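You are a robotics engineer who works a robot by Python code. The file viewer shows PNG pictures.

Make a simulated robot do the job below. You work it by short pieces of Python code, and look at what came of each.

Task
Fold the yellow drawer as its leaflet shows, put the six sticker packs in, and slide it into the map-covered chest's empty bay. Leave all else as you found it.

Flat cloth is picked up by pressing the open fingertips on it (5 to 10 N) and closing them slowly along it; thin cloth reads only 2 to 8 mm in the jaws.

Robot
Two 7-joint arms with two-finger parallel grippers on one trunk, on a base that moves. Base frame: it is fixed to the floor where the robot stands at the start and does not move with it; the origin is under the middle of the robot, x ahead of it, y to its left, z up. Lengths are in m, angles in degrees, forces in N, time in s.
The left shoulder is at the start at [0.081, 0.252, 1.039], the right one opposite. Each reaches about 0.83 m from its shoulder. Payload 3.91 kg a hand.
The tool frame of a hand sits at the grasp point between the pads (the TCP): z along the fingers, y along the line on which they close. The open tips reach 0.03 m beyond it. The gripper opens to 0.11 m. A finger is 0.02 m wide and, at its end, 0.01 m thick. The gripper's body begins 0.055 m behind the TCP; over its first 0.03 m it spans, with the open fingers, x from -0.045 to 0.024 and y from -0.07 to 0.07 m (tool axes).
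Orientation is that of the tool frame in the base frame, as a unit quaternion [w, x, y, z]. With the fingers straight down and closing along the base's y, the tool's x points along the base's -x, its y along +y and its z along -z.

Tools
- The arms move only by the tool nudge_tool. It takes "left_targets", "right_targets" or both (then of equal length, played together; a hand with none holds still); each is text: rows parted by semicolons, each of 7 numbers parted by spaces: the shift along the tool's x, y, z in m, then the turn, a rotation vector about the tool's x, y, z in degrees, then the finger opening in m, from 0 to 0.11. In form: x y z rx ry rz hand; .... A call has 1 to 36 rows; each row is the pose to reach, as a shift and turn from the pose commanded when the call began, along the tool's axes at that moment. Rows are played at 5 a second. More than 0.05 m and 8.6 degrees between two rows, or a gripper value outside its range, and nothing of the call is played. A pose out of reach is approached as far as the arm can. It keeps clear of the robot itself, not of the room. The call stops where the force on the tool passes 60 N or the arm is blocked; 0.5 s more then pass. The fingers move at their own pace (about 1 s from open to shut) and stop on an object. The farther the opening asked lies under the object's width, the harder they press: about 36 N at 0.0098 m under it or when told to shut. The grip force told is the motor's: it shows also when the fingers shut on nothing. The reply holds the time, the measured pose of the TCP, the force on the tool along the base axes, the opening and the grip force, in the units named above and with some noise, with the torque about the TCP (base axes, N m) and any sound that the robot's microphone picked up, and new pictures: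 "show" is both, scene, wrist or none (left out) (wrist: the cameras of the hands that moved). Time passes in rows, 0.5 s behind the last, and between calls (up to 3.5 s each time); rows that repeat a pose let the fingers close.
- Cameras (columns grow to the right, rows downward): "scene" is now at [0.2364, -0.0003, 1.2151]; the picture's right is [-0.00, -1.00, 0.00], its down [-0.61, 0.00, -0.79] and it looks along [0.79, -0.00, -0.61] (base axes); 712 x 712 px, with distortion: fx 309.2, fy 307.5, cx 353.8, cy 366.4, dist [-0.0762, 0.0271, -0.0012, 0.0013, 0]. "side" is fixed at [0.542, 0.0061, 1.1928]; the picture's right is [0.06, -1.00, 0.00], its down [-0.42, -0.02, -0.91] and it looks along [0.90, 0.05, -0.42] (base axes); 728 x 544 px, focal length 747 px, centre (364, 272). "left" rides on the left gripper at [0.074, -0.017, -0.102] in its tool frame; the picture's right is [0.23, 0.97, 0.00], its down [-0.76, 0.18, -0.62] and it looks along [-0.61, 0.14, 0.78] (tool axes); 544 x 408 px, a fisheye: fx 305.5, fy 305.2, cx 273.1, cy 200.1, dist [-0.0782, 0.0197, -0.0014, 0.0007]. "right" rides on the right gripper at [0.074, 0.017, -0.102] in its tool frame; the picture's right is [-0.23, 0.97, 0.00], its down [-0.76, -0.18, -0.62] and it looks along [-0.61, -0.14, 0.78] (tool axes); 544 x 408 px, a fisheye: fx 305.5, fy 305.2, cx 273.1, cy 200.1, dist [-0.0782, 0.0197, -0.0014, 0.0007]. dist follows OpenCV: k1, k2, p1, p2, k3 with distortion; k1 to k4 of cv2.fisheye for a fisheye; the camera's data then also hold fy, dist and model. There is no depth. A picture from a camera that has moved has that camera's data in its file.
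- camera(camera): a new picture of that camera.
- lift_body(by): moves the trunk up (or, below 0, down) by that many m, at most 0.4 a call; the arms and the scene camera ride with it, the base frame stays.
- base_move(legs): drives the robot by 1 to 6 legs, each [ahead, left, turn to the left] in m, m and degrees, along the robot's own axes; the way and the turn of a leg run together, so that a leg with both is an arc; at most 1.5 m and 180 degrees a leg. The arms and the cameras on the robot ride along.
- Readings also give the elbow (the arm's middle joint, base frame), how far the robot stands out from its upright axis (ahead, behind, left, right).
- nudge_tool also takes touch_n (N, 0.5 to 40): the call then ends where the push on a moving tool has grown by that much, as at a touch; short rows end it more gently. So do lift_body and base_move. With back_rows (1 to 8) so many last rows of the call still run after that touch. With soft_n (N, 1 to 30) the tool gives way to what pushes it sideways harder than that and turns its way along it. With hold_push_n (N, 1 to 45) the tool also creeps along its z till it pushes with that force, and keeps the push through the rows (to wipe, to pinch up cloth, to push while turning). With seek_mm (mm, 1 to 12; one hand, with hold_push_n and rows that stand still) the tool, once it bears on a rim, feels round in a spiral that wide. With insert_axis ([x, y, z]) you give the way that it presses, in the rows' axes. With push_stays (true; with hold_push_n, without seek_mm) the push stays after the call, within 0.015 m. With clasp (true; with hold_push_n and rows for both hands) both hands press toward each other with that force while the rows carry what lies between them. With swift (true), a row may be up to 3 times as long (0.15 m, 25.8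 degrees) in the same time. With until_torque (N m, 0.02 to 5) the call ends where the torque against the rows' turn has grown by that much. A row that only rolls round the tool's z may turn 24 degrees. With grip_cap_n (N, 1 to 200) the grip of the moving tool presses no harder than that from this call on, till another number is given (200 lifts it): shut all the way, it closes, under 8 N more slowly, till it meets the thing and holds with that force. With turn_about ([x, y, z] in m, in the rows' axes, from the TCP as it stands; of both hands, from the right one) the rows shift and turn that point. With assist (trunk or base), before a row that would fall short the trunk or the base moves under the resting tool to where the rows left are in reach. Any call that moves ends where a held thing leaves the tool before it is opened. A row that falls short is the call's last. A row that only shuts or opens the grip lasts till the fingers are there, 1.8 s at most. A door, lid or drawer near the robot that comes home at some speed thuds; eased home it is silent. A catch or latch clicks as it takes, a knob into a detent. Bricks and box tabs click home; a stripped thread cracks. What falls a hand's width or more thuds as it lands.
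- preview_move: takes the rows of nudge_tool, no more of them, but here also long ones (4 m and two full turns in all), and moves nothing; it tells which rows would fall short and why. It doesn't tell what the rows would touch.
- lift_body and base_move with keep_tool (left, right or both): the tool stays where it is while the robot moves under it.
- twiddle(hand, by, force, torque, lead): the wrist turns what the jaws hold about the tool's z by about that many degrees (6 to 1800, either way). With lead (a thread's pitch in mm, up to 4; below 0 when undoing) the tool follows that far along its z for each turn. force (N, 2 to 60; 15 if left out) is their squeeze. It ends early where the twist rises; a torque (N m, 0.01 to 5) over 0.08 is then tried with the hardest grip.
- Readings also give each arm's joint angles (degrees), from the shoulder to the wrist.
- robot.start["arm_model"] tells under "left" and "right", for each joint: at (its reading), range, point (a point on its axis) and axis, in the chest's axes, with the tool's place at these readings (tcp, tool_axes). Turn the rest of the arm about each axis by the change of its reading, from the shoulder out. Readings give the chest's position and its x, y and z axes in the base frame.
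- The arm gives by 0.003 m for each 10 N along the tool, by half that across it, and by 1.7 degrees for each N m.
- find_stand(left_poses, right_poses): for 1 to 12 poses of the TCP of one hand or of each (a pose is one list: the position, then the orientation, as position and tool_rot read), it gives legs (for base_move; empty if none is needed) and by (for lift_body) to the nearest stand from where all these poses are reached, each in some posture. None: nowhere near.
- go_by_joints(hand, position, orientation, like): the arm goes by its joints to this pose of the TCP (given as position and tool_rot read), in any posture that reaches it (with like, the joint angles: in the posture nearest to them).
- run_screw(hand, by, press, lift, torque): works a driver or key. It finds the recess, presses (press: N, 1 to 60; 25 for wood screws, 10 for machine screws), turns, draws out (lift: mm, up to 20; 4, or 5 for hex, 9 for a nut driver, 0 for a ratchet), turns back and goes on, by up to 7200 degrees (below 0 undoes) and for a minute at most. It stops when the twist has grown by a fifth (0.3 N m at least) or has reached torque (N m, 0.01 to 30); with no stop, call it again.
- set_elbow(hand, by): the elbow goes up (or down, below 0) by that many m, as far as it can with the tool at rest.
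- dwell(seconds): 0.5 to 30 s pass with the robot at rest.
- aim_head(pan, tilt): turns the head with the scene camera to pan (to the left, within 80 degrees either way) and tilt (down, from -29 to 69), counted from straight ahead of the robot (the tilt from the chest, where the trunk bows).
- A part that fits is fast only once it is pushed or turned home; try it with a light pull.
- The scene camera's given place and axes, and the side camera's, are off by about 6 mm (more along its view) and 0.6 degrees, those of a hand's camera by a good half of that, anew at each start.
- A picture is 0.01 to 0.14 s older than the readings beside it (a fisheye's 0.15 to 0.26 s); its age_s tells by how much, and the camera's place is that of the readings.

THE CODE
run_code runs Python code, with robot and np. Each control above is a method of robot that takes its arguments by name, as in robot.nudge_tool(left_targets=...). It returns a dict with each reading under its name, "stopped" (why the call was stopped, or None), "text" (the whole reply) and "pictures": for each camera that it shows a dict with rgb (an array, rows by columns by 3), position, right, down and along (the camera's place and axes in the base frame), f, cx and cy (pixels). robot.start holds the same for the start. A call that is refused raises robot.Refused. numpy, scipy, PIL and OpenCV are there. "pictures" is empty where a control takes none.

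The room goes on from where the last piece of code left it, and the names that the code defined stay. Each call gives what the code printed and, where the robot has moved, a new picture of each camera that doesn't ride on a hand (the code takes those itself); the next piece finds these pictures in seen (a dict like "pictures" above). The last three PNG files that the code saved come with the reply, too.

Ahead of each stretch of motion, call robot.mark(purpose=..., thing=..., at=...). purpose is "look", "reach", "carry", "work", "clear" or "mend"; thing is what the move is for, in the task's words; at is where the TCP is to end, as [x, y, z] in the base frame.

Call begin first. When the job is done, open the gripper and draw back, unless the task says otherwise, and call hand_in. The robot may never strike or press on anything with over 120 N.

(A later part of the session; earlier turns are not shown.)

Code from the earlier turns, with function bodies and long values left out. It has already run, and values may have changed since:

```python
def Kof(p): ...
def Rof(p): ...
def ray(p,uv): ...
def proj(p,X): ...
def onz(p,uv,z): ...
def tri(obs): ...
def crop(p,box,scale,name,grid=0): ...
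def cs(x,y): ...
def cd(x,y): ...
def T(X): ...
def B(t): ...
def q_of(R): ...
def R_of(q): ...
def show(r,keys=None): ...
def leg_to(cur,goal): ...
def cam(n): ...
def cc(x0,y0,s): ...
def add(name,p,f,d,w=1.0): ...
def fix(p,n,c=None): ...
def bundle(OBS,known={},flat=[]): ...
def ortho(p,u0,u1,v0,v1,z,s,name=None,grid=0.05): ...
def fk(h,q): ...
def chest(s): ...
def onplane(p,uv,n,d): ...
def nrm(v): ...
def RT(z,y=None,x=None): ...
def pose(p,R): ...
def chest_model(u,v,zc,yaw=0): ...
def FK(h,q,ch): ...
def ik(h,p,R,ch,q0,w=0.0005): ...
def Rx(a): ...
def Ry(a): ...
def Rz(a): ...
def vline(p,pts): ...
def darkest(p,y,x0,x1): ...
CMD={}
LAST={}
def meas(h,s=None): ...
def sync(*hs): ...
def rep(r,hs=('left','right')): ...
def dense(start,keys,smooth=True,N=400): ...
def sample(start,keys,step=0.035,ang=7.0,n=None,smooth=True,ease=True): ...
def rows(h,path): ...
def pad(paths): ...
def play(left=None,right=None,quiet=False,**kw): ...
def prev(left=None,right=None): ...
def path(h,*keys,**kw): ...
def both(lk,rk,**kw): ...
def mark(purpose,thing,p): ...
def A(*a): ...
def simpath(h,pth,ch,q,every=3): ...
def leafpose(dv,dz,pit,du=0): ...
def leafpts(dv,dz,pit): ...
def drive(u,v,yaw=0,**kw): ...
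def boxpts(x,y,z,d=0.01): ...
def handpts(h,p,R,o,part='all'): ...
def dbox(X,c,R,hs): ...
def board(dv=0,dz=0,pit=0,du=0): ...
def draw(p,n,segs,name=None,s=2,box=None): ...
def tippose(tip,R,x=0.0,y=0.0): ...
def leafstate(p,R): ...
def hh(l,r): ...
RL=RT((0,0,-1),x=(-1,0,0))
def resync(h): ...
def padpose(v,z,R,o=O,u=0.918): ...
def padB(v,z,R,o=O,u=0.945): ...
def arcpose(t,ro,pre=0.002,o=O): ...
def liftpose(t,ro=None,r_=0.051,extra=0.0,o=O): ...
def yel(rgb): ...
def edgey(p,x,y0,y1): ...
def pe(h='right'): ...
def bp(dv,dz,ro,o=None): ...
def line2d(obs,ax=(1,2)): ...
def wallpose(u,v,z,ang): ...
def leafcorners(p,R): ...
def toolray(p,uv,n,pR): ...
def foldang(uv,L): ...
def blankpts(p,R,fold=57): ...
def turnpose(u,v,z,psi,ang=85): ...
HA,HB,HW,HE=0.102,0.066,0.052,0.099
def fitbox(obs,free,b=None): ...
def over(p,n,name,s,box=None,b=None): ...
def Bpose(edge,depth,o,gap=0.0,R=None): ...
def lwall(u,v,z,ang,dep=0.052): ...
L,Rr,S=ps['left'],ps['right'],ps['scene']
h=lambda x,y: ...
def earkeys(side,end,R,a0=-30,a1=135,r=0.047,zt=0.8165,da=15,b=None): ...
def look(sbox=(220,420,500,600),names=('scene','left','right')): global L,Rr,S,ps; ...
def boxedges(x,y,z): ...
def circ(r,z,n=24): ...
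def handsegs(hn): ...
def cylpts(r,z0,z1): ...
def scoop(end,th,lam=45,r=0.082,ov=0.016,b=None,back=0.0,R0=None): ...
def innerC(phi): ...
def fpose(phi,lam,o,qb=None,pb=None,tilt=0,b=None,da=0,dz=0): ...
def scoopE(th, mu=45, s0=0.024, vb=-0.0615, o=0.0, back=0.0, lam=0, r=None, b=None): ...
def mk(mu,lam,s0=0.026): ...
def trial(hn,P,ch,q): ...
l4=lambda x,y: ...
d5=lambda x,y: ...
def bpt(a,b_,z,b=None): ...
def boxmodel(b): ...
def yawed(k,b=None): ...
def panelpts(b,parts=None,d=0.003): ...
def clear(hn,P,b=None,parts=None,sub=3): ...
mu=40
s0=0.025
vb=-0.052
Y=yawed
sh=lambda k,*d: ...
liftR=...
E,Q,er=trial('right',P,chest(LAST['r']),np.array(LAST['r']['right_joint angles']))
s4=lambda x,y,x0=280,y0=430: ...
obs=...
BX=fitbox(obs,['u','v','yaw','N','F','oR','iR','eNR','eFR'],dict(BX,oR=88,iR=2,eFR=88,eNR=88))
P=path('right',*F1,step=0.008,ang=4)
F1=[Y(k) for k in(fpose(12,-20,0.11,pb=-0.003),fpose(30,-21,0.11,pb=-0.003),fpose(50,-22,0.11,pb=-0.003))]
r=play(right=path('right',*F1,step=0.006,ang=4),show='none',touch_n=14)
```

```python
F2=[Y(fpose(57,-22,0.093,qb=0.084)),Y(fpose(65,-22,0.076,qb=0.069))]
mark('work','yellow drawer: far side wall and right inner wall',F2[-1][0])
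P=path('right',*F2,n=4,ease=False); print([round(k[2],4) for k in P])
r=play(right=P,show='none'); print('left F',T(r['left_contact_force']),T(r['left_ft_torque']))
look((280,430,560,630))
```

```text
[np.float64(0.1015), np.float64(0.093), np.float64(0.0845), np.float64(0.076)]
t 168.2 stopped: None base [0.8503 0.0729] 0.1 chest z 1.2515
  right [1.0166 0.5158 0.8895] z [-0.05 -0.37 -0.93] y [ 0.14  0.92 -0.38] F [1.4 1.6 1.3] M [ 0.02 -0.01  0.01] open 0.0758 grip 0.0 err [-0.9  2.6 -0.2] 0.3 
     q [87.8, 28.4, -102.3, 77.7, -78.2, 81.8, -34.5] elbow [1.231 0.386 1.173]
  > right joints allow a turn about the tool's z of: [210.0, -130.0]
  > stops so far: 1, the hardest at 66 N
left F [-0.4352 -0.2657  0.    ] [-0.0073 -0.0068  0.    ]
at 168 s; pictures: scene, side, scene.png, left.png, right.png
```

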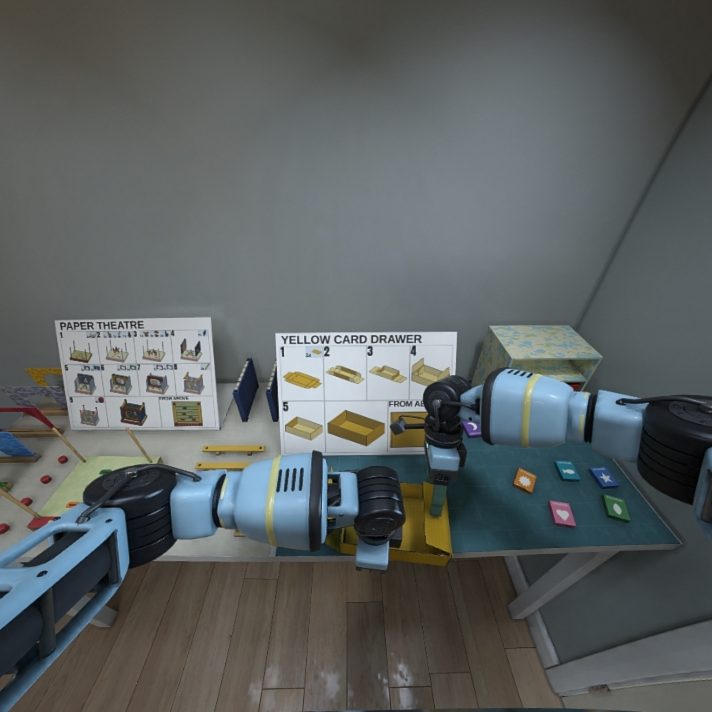

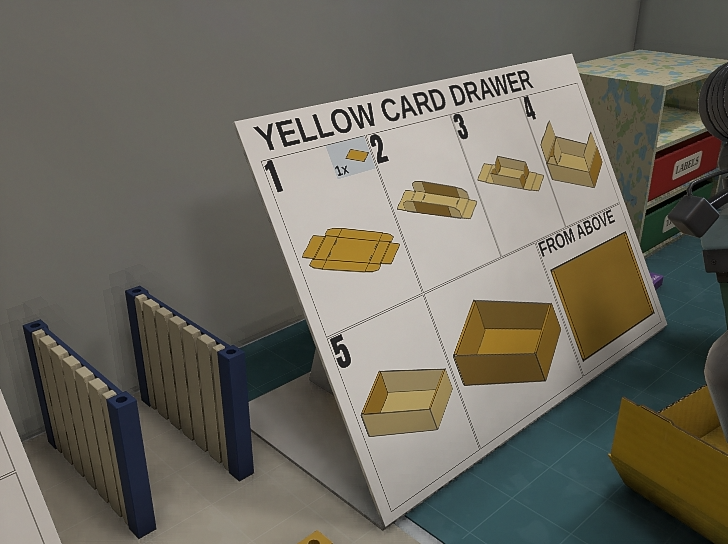

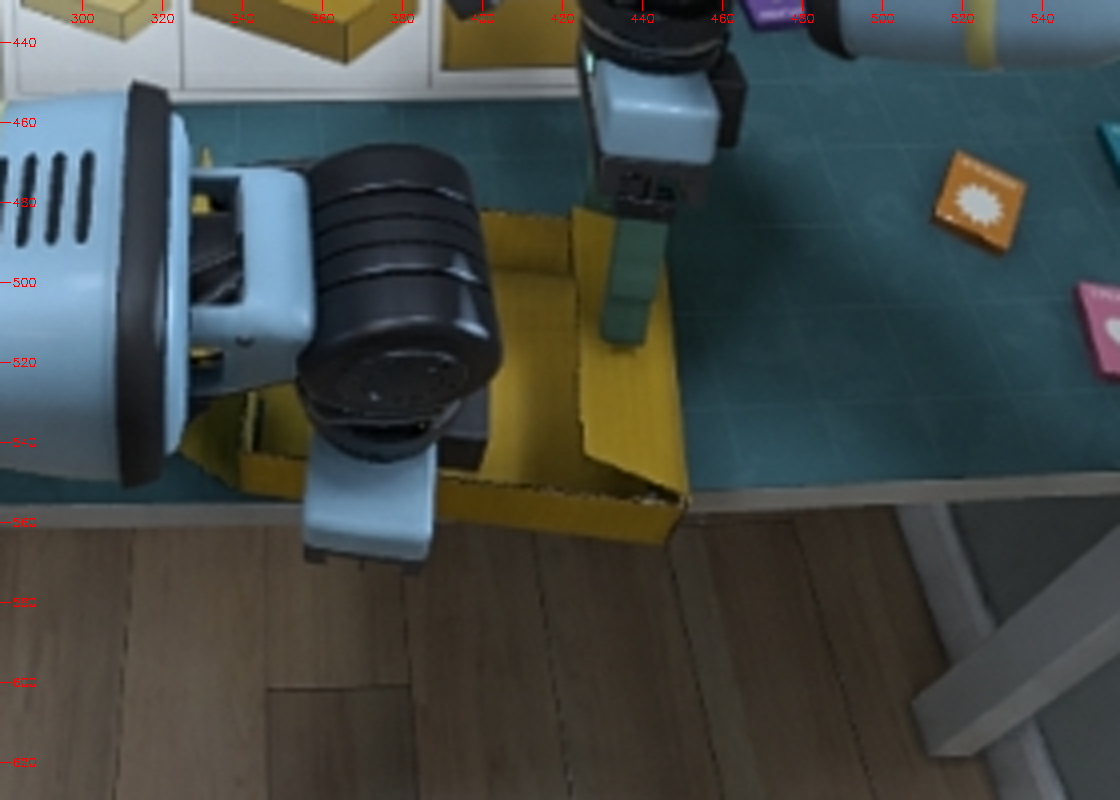

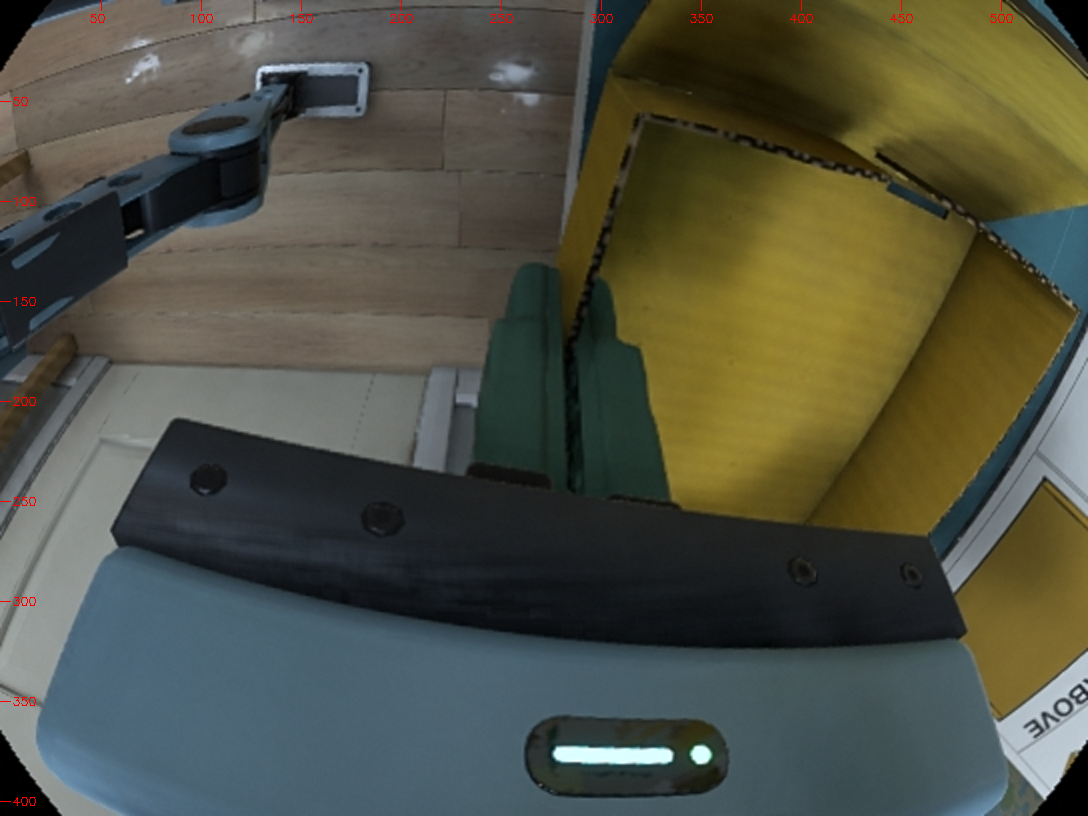

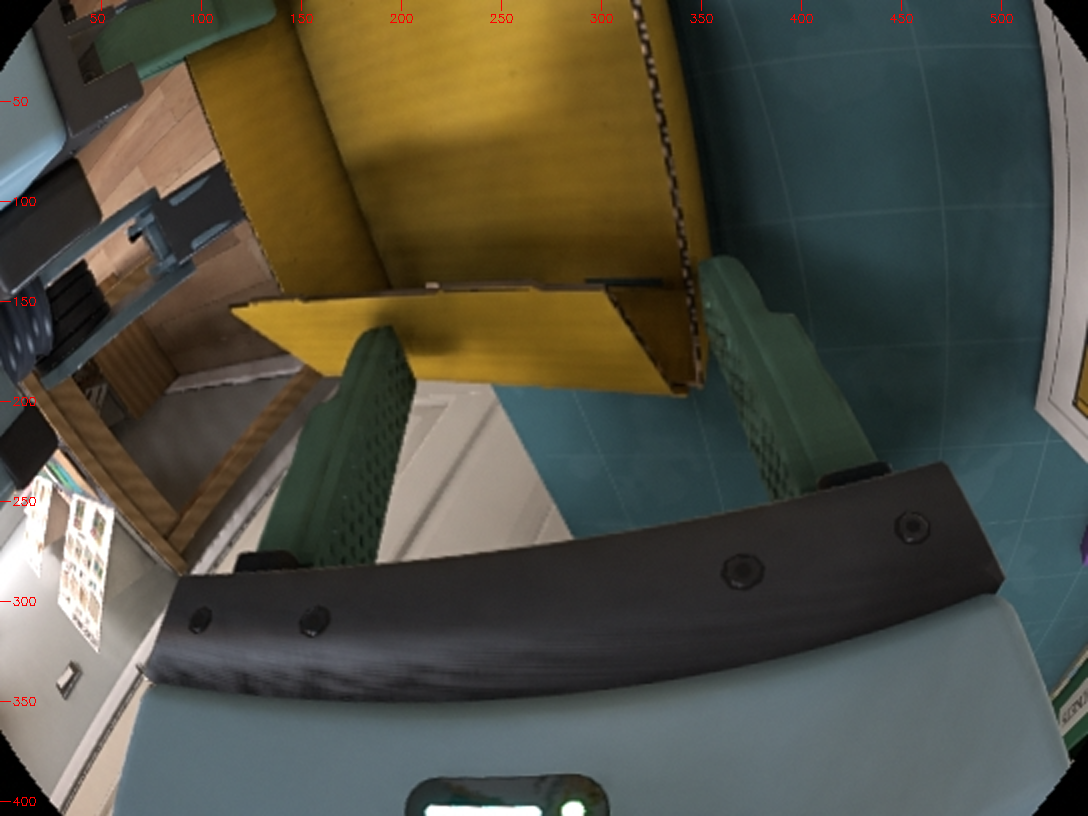

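```python
obs=[(Rr,'right','slotRf',0,h(587,282)),(Rr,'right','slotRf',1,h(662,281)),(Rr,'right','slotRn',1,h(426,285)),(Rr,'right','F',2,h(699,388)),(Rr,'right','F',(1,2),h(650,60)),(Rr,'right','F',(0,3),h(680,60)),(Rr,'right','N',(1,2),h(240,205)),(Rr,'right','N',(0,3),h(335,145)),(Rr,'right','iR',1,h(232,307)),(Rr,'right','iR',2,h(607,289)),(Rr,'right','iR',3,h(672,395))]
b2=fitbox(obs,['u','v','yaw','N','F','oR','iR'],dict(BX,oR=90,sR=10,iR=55,F=86,eFR=90))
over(Rr,'right','/tmp/right.png',3,(80,60,440,260),b=b2)
p,R=meas('right'); c=A(b2['u'],b2['v'],0.803); M=Rz(-b2['yaw']); o=0.0758
print('P',(M@(p+R@A(0,-o/2,.03)-c)-A(HA,0,0)).round(4),'Q',(M@(p+R@A(0,o/2,.03)-c)-A(HA,0,0)).round(4))
```

```text
{'u': 0.9372, 'v': 0.4779, 'yaw': -8.1015, 'N': 86.4302, 'F': 85.3013, 'oR': 91.9781, 'iR': 52.824} res [ 0.9 -0.5  0.9 -0.1  0.5  0.8  1.  -0.5 -0.8 -0.2  0.   1.7 -2.4  0.1  0.6 -0.6 -2.1  1.9]
P [-0.029   0.0023  0.073 ] Q [-0.0285  0.0725  0.0444]
at 168 s; pictures: right.png
```

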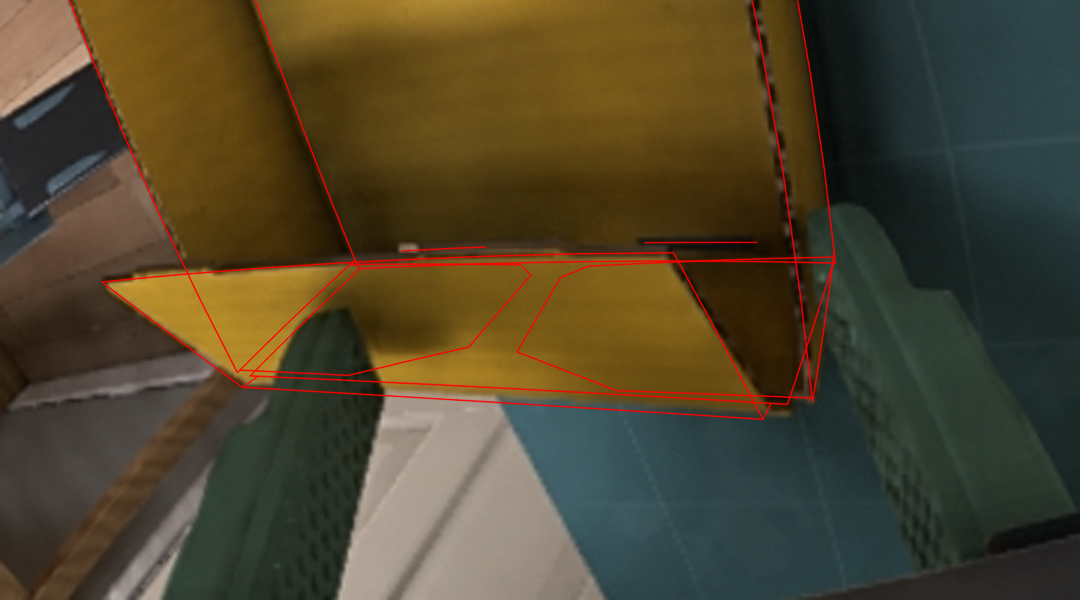

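```python
BX.update(u=0.9385,v=0.4785,yaw=-8.2,F=87,N=87)
F3=[Y(k) for k in(fpose(78,-19,0.076,qb=0.0685),fpose(90,-13,0.076,qb=0.0682),fpose(110,-4,0.076,qb=0.068),fpose(135,-2,0.076,qb=0.068,tilt=3),fpose(148,-2,0.076,qb=0.0678,tilt=6))]
P=path('right',*F3,step=0.006,ang=3); print(len(P),min(hh(CMD['left'],k) for k in P))
mark('work','yellow drawer: right inner wall',F3[-1][0])
r=play(right=P,show='none',touch_n=12); print('left F',T(r['left_contact_force']),T(r['left_ft_torque']))
look((280,430,560,630),names=('scene','right'))
```

```text
12 0.027964114344388585
t 171.0 stopped: None base [0.8503 0.0729] 0.1 chest z 1.2514
  right [1.0044 0.5022 0.8546] z [ 0.1  -0.05 -0.99] y [ 0.15  0.99 -0.03] F [-1.8 -0.2  1.1] M [-0.04  0.04 -0.05] open 0.0754 grip 0.1 err [-0.9  2.2  0.3] 0.2 
     q [88.5, 28.2, -109.6, 92.8, -102.1, 72.1, -12.6] elbow [1.231 0.386 1.173]
  > right joints allow a turn about the tool's z of: [190.0, -160.0]
  > stops so far: 1, the hardest at 66 N
left F [ 1.2096  0.1641 -0.6   ] [0.0226 0.0345 0.    ]
at 171 s; pictures: scene, side, scene.png, right.png
```

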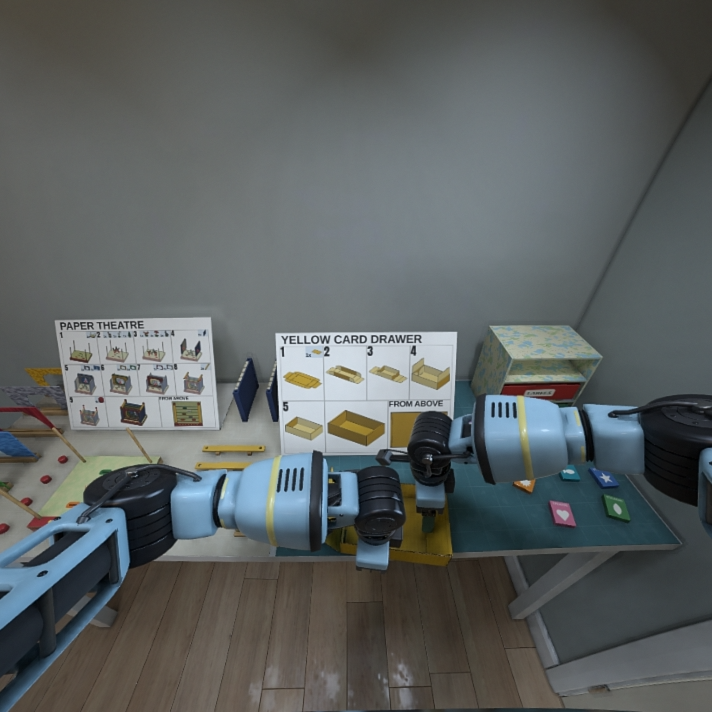

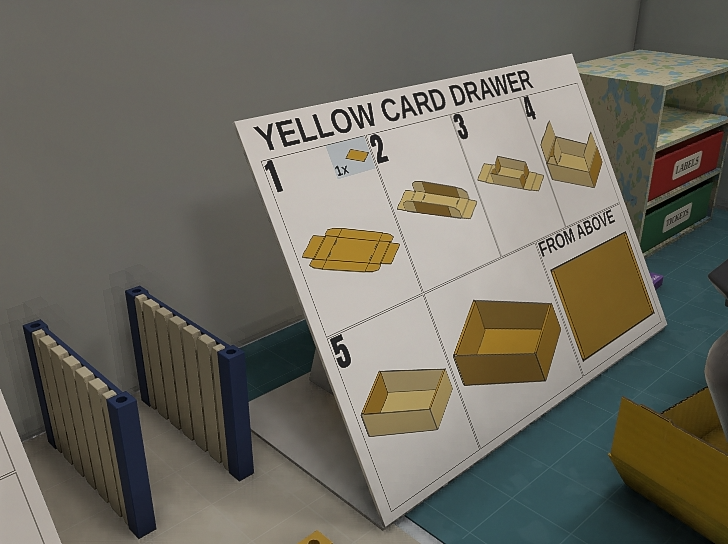

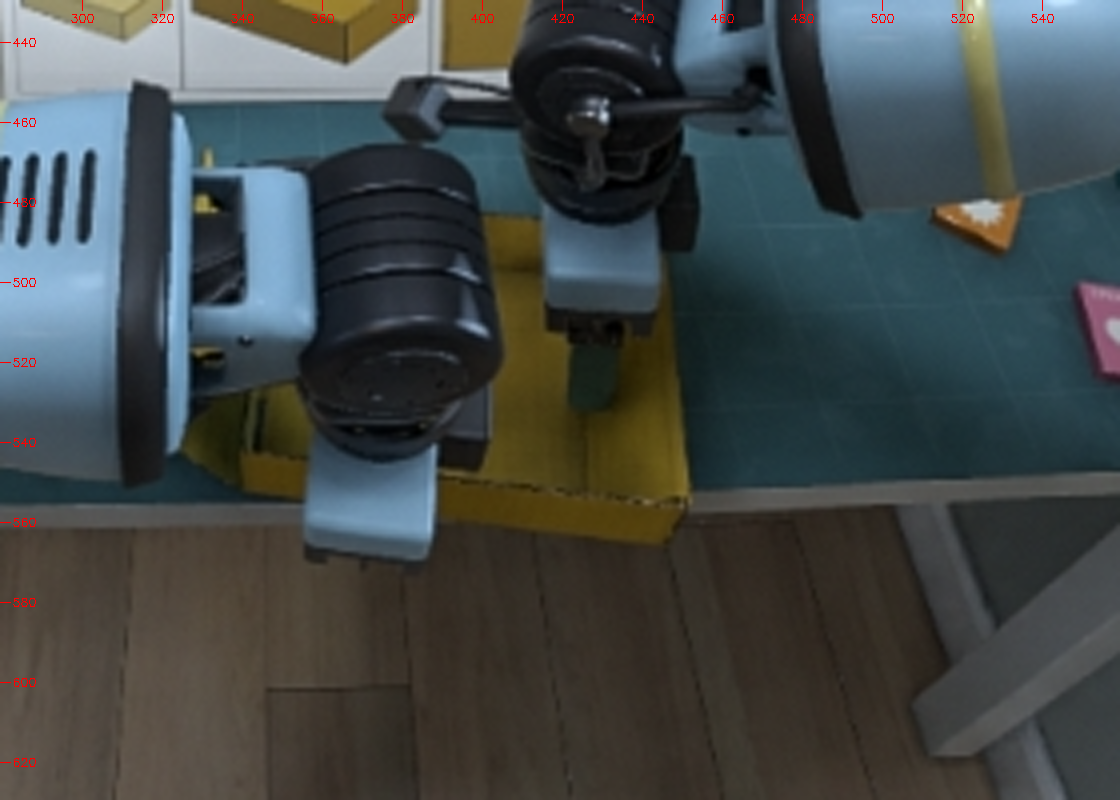

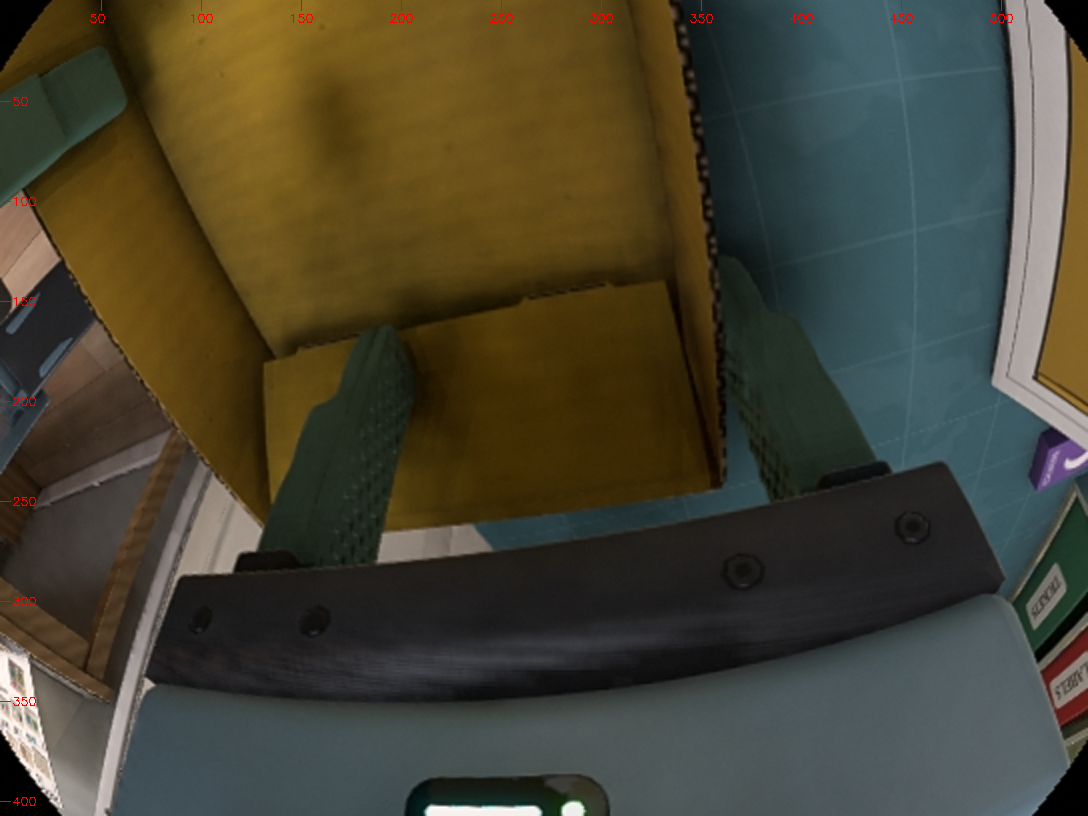

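```python
F4=[Y(k) for k in(fpose(158,-2,0.076,qb=0.0672,tilt=8),fpose(170,-2,0.076,qb=0.067,tilt=9),fpose(180,-2,0.076,qb=0.067,tilt=9,dz=-0.001),fpose(180,-2,0.076,qb=0.067,tilt=9,dz=-0.002,da=0.005))]
P=path('right',*F4,step=0.003,ang=2); print(len(P),min(hh(CMD['left'],k) for k in P))
mark('work','yellow drawer: right inner wall',F4[-2][0])
r=play(right=P,show='none',touch_n=9); print('left F',T(r['left_contact_force']),T(r['left_ft_torque']))
look((280,430,560,630),names=('scene','right'))
```

```text
10 0.02770480681686088
t 173.5 stopped: stopped in row 10 (right hand): the force on the tool changed by as much as was asked; the commanded pose now lies on the row's line, as far along as the tool got base [0.8502 0.0729] 0.1 chest z 1.2514
  right [1.0181 0.4981 0.8451] z [ 0.15 -0.06 -0.99] y [ 0.15  0.99 -0.04] F [-1.8  0.2  0.6] M [-0.01  0.05 -0.08] open 0.0754 grip 0.0 err [-10.4   2.2   1.8] 0.3 
     q [88.1, 28.5, -110.8, 92.5, -103.0, 73.2, -12.6] elbow [1.234 0.383 1.171]
  > right joints allow a turn about the tool's z of: [190.0, -160.0]
  > stops so far: 1, the hardest at 66 N
  > stopped in row 10 (right hand): the force on the tool changed by as much as was asked; the commanded pose now lies on the row's line, as far along as the tool got
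left F [ 2.1875 -0.1579  0.3   ] [ 0.0023  0.0565 -0.15  ]
at 173 s; pictures: scene, side, scene.png, right.png
```

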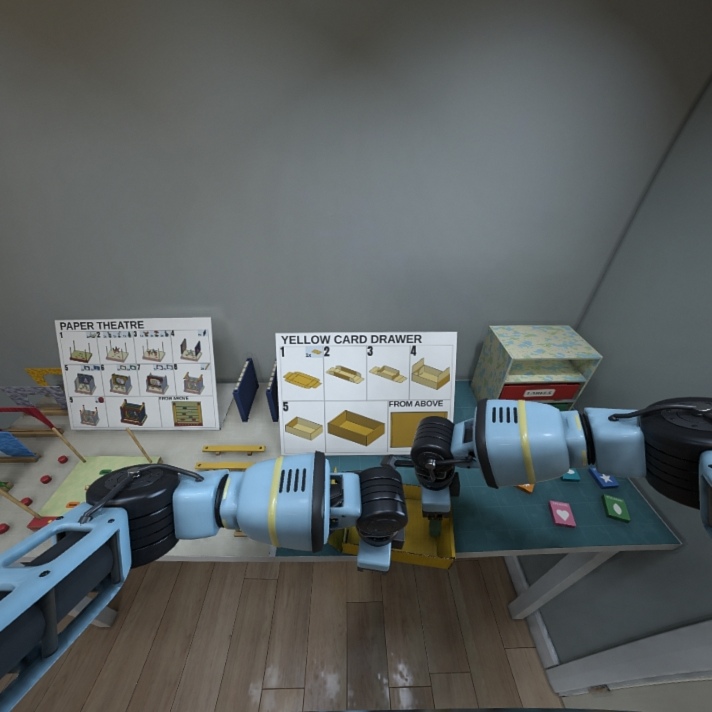

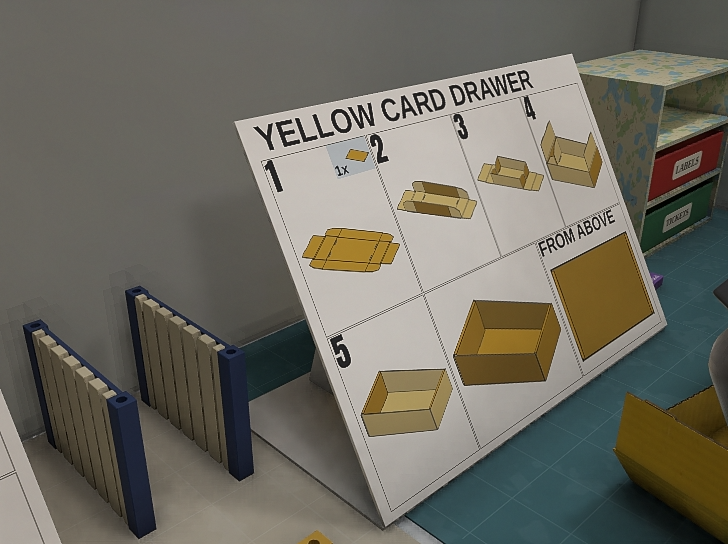

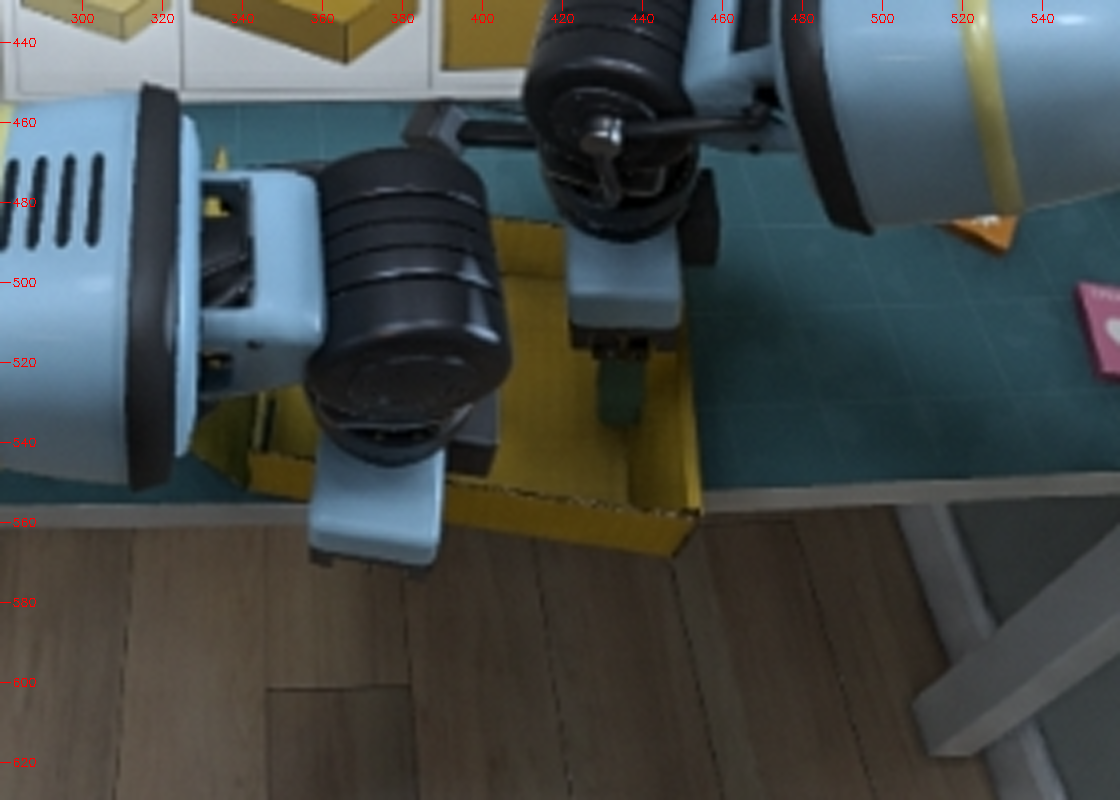

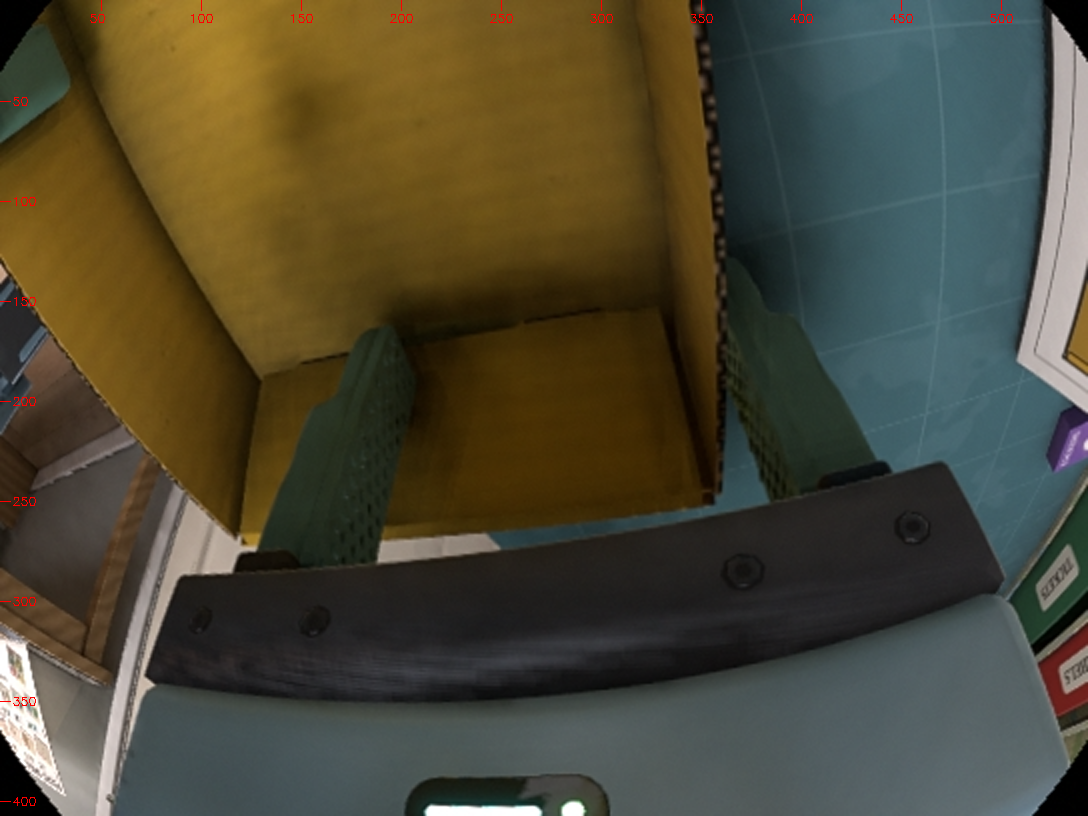

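```python
print([l for l in r['text'].split('\n') if 'sound' in l.lower() or 'click' in l.lower()], r.keys())
im=Rr['rgb'].astype(float); im=(255*(im/im.max())**0.6).astype(np.uint8)
crop(im,(100,130,380,290),4,'/tmp/right2.png',20)
obs=[(Rr,'right','F',2,h(720,494)),(Rr,'right','F',(1,2),h(708,100)),(Rr,'right','F',(0,3),h(648,100)),(Rr,'right','F',(0,3),h(668,280)),(Rr,'right','N',2,h(238,538)),(Rr,'right','N',(1,2),h(40,315)),(Rr,'right','N',(0,3),h(110,125)),(Rr,'right','N',(0,3),h(230,330)),(Rr,'right','iR',1,h(261,377)),(Rr,'right','iR',2,h(658,309)),(Rr,'right','oR',2,h(714,505)),(Rr,'right','iR',3,h(702,492))]
b2=fitbox(obs,['u','v','yaw','N','F','oR','sR','iR'],dict(BX,oR=88,sR=75,iR=90,eFR=90))
over(Rr,'right','/tmp/right.png',4,(100,130,380,290),b=b2)
m=boxmodel(b2); c=A(b2['u'],b2['v'],0.803); M=Rz(-b2['yaw']); loc=lambda X:((np.array(X)-c)@M.T-A(HA,0,0)).round(4)
print(loc(m['iR'])); p,R=meas('right'); print('P outer corner',loc(p+R@A(-0.01,-0.0377,.03)))
```

```text
[] dict_keys(['stopped', 'text', 'time', 'left_position', 'left_tool_rot', 'left_contact_force', 'left_ft_torque', 'left_opening', 'left_grasp_force', 'left_joint angles', 'left_elbow', 'right_position', 'right_tool_rot', 'right_contact_force', 'right_ft_torque', 'right_opening', 'right_grasp_force', 'right_joint angles', 'right_elbow', "right joints allow a turn about the tool's z of", 'trunk travel left (down, up)', 'robot x, y, heading', 'stands out', 'chest position', 'chest axes', 'head pan, tilt', 'stops so far', 'stopped in row 10 (right hand)', 'pictures'])
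{'u': 0.9475, 'v': 0.4744, 'yaw': -9.3969, 'N': 87.4164, 'F': 86.9932, 'oR': 88.212, 'sR': 89.928, 'iR': 70.288} res [ 1.  -0.4 -0.6  0.5  2.8 -0.   0.7  0.   1.  -0.1  0.5  0.9  1.7 -1.2 -2.7 -0.5 -2.9  0.6]
[[-0.0044 -0.0625  0.0524]
 [-0.0228 -0.0615  0.0059]
 [-0.0228  0.0615  0.0059]
 [-0.0044  0.0625  0.0524]]
P outer corner [-0.0212 -0.0036  0.0154]
at 173 s; pictures: right2.png, right.png
```

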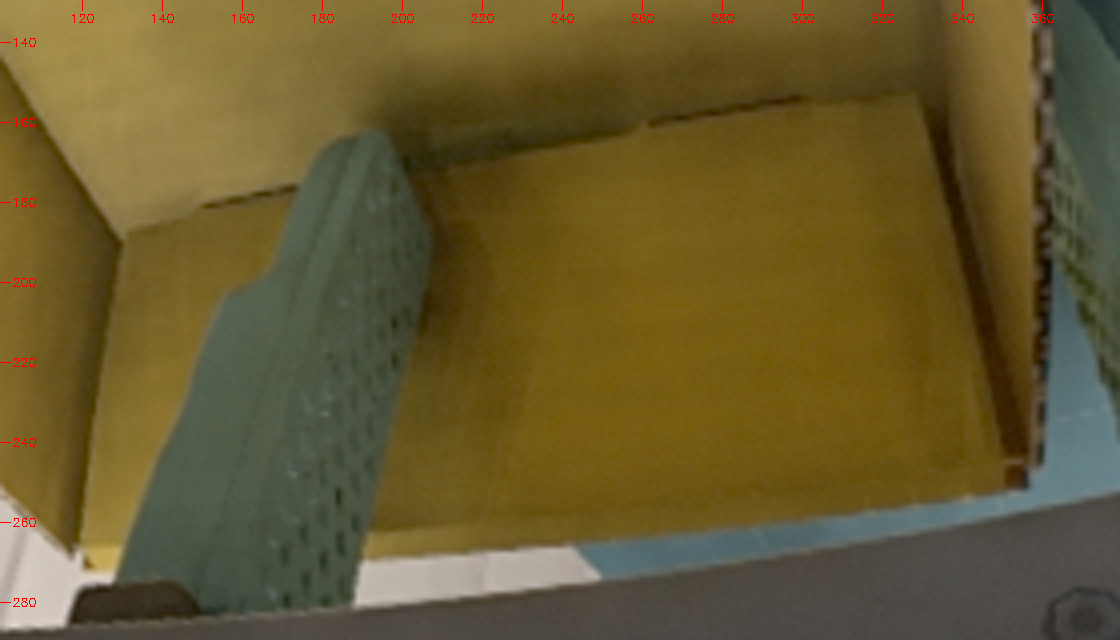

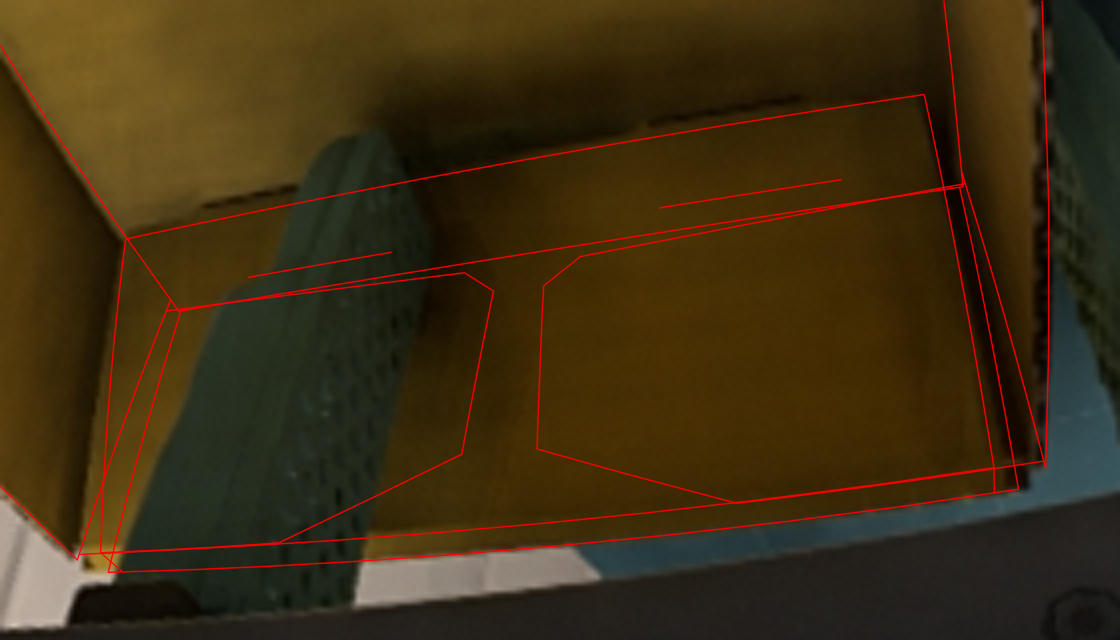

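```python
obs+= [(S,'scene','N',2,s4(699,516)),(S,'scene','N',3,s4(672,557)),(S,'scene','N',0,s4(250,489)),(S,'scene','N',1,s4(250,452))]
b2=fitbox(obs,['u','v','yaw','N','F','oR','sR','iR'],b2)
BX.update(b2); BX['u']=0.9445
def bloc(X,b=None):
    b=b or BX; return (np.array(X)-A(b['u'],b['v'],0.803))@Rz(-b['yaw']).T
def ppose(a,z,tilt,o,qb,lam=-2):
    R=Ry(-tilt)@Rx(lam)@RL; pb=qb-o*np.cos(np.radians(lam))
    K=A(BX['u']+HA+a,BX['v']+pb,0.803+z)
    return Y([K-R@A(-0.01,-o/2,0.03),R,o])
p,R=meas('right'); P0=bloc(p+R@A(-0.01,-0.0377,.03))-A(HA,0,0); Q0=bloc(p+R@A(0,0.0377,.03)); print(P0,Q0, 'left',meas('left')[0])
a0,z0=P0[0],P0[2]; qb=Q0[1]-0.002
ks=[ppose(a0,z0+0.0005,7,0.11,qb)]
P1=path('right',*ks,n=3,ease=False)
P2=sample(P1[-1],[ppose(a0+0.008,z0+0.002,6,0.11,qb),ppose(a0+0.019,z0+0.003,5,0.11,qb)],step=0.002,ang=2)
print(len(P2),min(hh(list(meas('left'))+[0.0],k) for k in P1+P2))
```

```text
{'u': 0.9469, 'v': 0.4746, 'yaw': -9.4746, 'N': 87.8005, 'F': 87.0553, 'oR': 87.6774, 'sR': 90.2236, 'iR': 70.7073} res [ 0.8 -0.9 -0.6  0.6  2.8 -0.3  0.1  0.4  1.2 -0.1  0.5  0.8  1.7 -1.1 -2.9 -0.6 -3.   0.6  0.2  0.2  0.9 -0.8  1.2  0.6  0.3 -0. ]
[-0.0182 -0.0032  0.0154] [0.0727 0.072  0.0111] left [0.8913 0.4166 0.8493]
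12 0.018728646367401014
at 173 s; pictures: none, as the robot has not moved
```

```python
BX['u']=0.947
crop(L,(0,0,544,408),2,'/tmp/left.png',50); over(L,'left','/tmp/left2.png',2);
```

```text
at 173 s; pictures: left.png, left2.png
```

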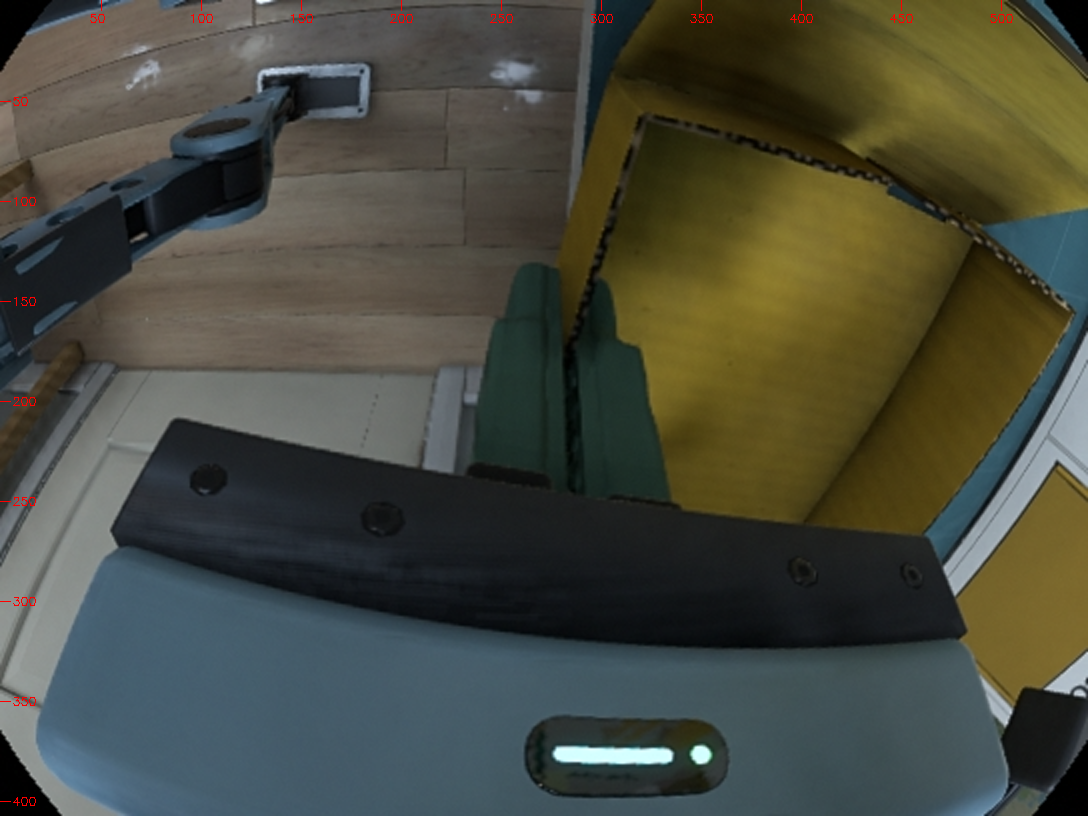

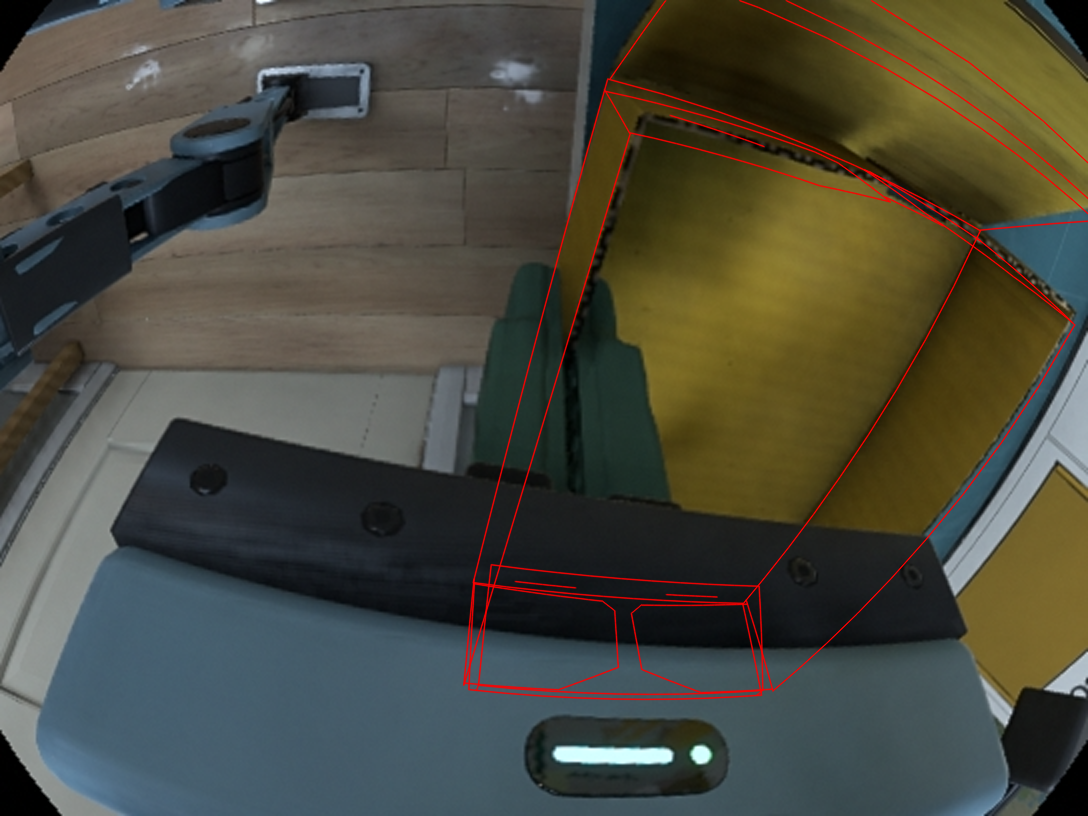

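```python
BX['u']=0.9445
mark('work','yellow drawer: right inner wall',P2[-1][0])
r=play(right=P1,show='none',quiet=True)
r=play(right=P2,show='none',touch_n=20); print('left F',T(r['left_contact_force']),T(r['left_ft_torque']),meas('left')[0])
look((280,430,560,630),names=('scene','right'))
```

```text
t 176.9 stopped: None base [0.8502 0.0729] 0.1 chest z 1.2515
  right [1.0291 0.4773 0.8525] z [ 0.06 -0.06 -1.  ] y [ 0.2   0.98 -0.04] F [-18.5   3.9   7. ] M [-0.28  0.49 -1.1 ] open 0.11 grip 0.0 err [-7.1  1.8  4. ] 2.0 
     q [87.9, 34.8, -109.8, 99.8, -104.1, 70.0, -9.4] elbow [1.271 0.366 1.175]
  > right joints allow a turn about the tool's z of: [190.0, -160.0]
  > stops so far: 1, the hardest at 66 N
left F [16.2397 -2.6988  0.4   ] [ 0.0621  0.316  -0.31  ] [0.898  0.4145 0.8485]
at 177 s; pictures: scene, side, scene.png, right.png
```

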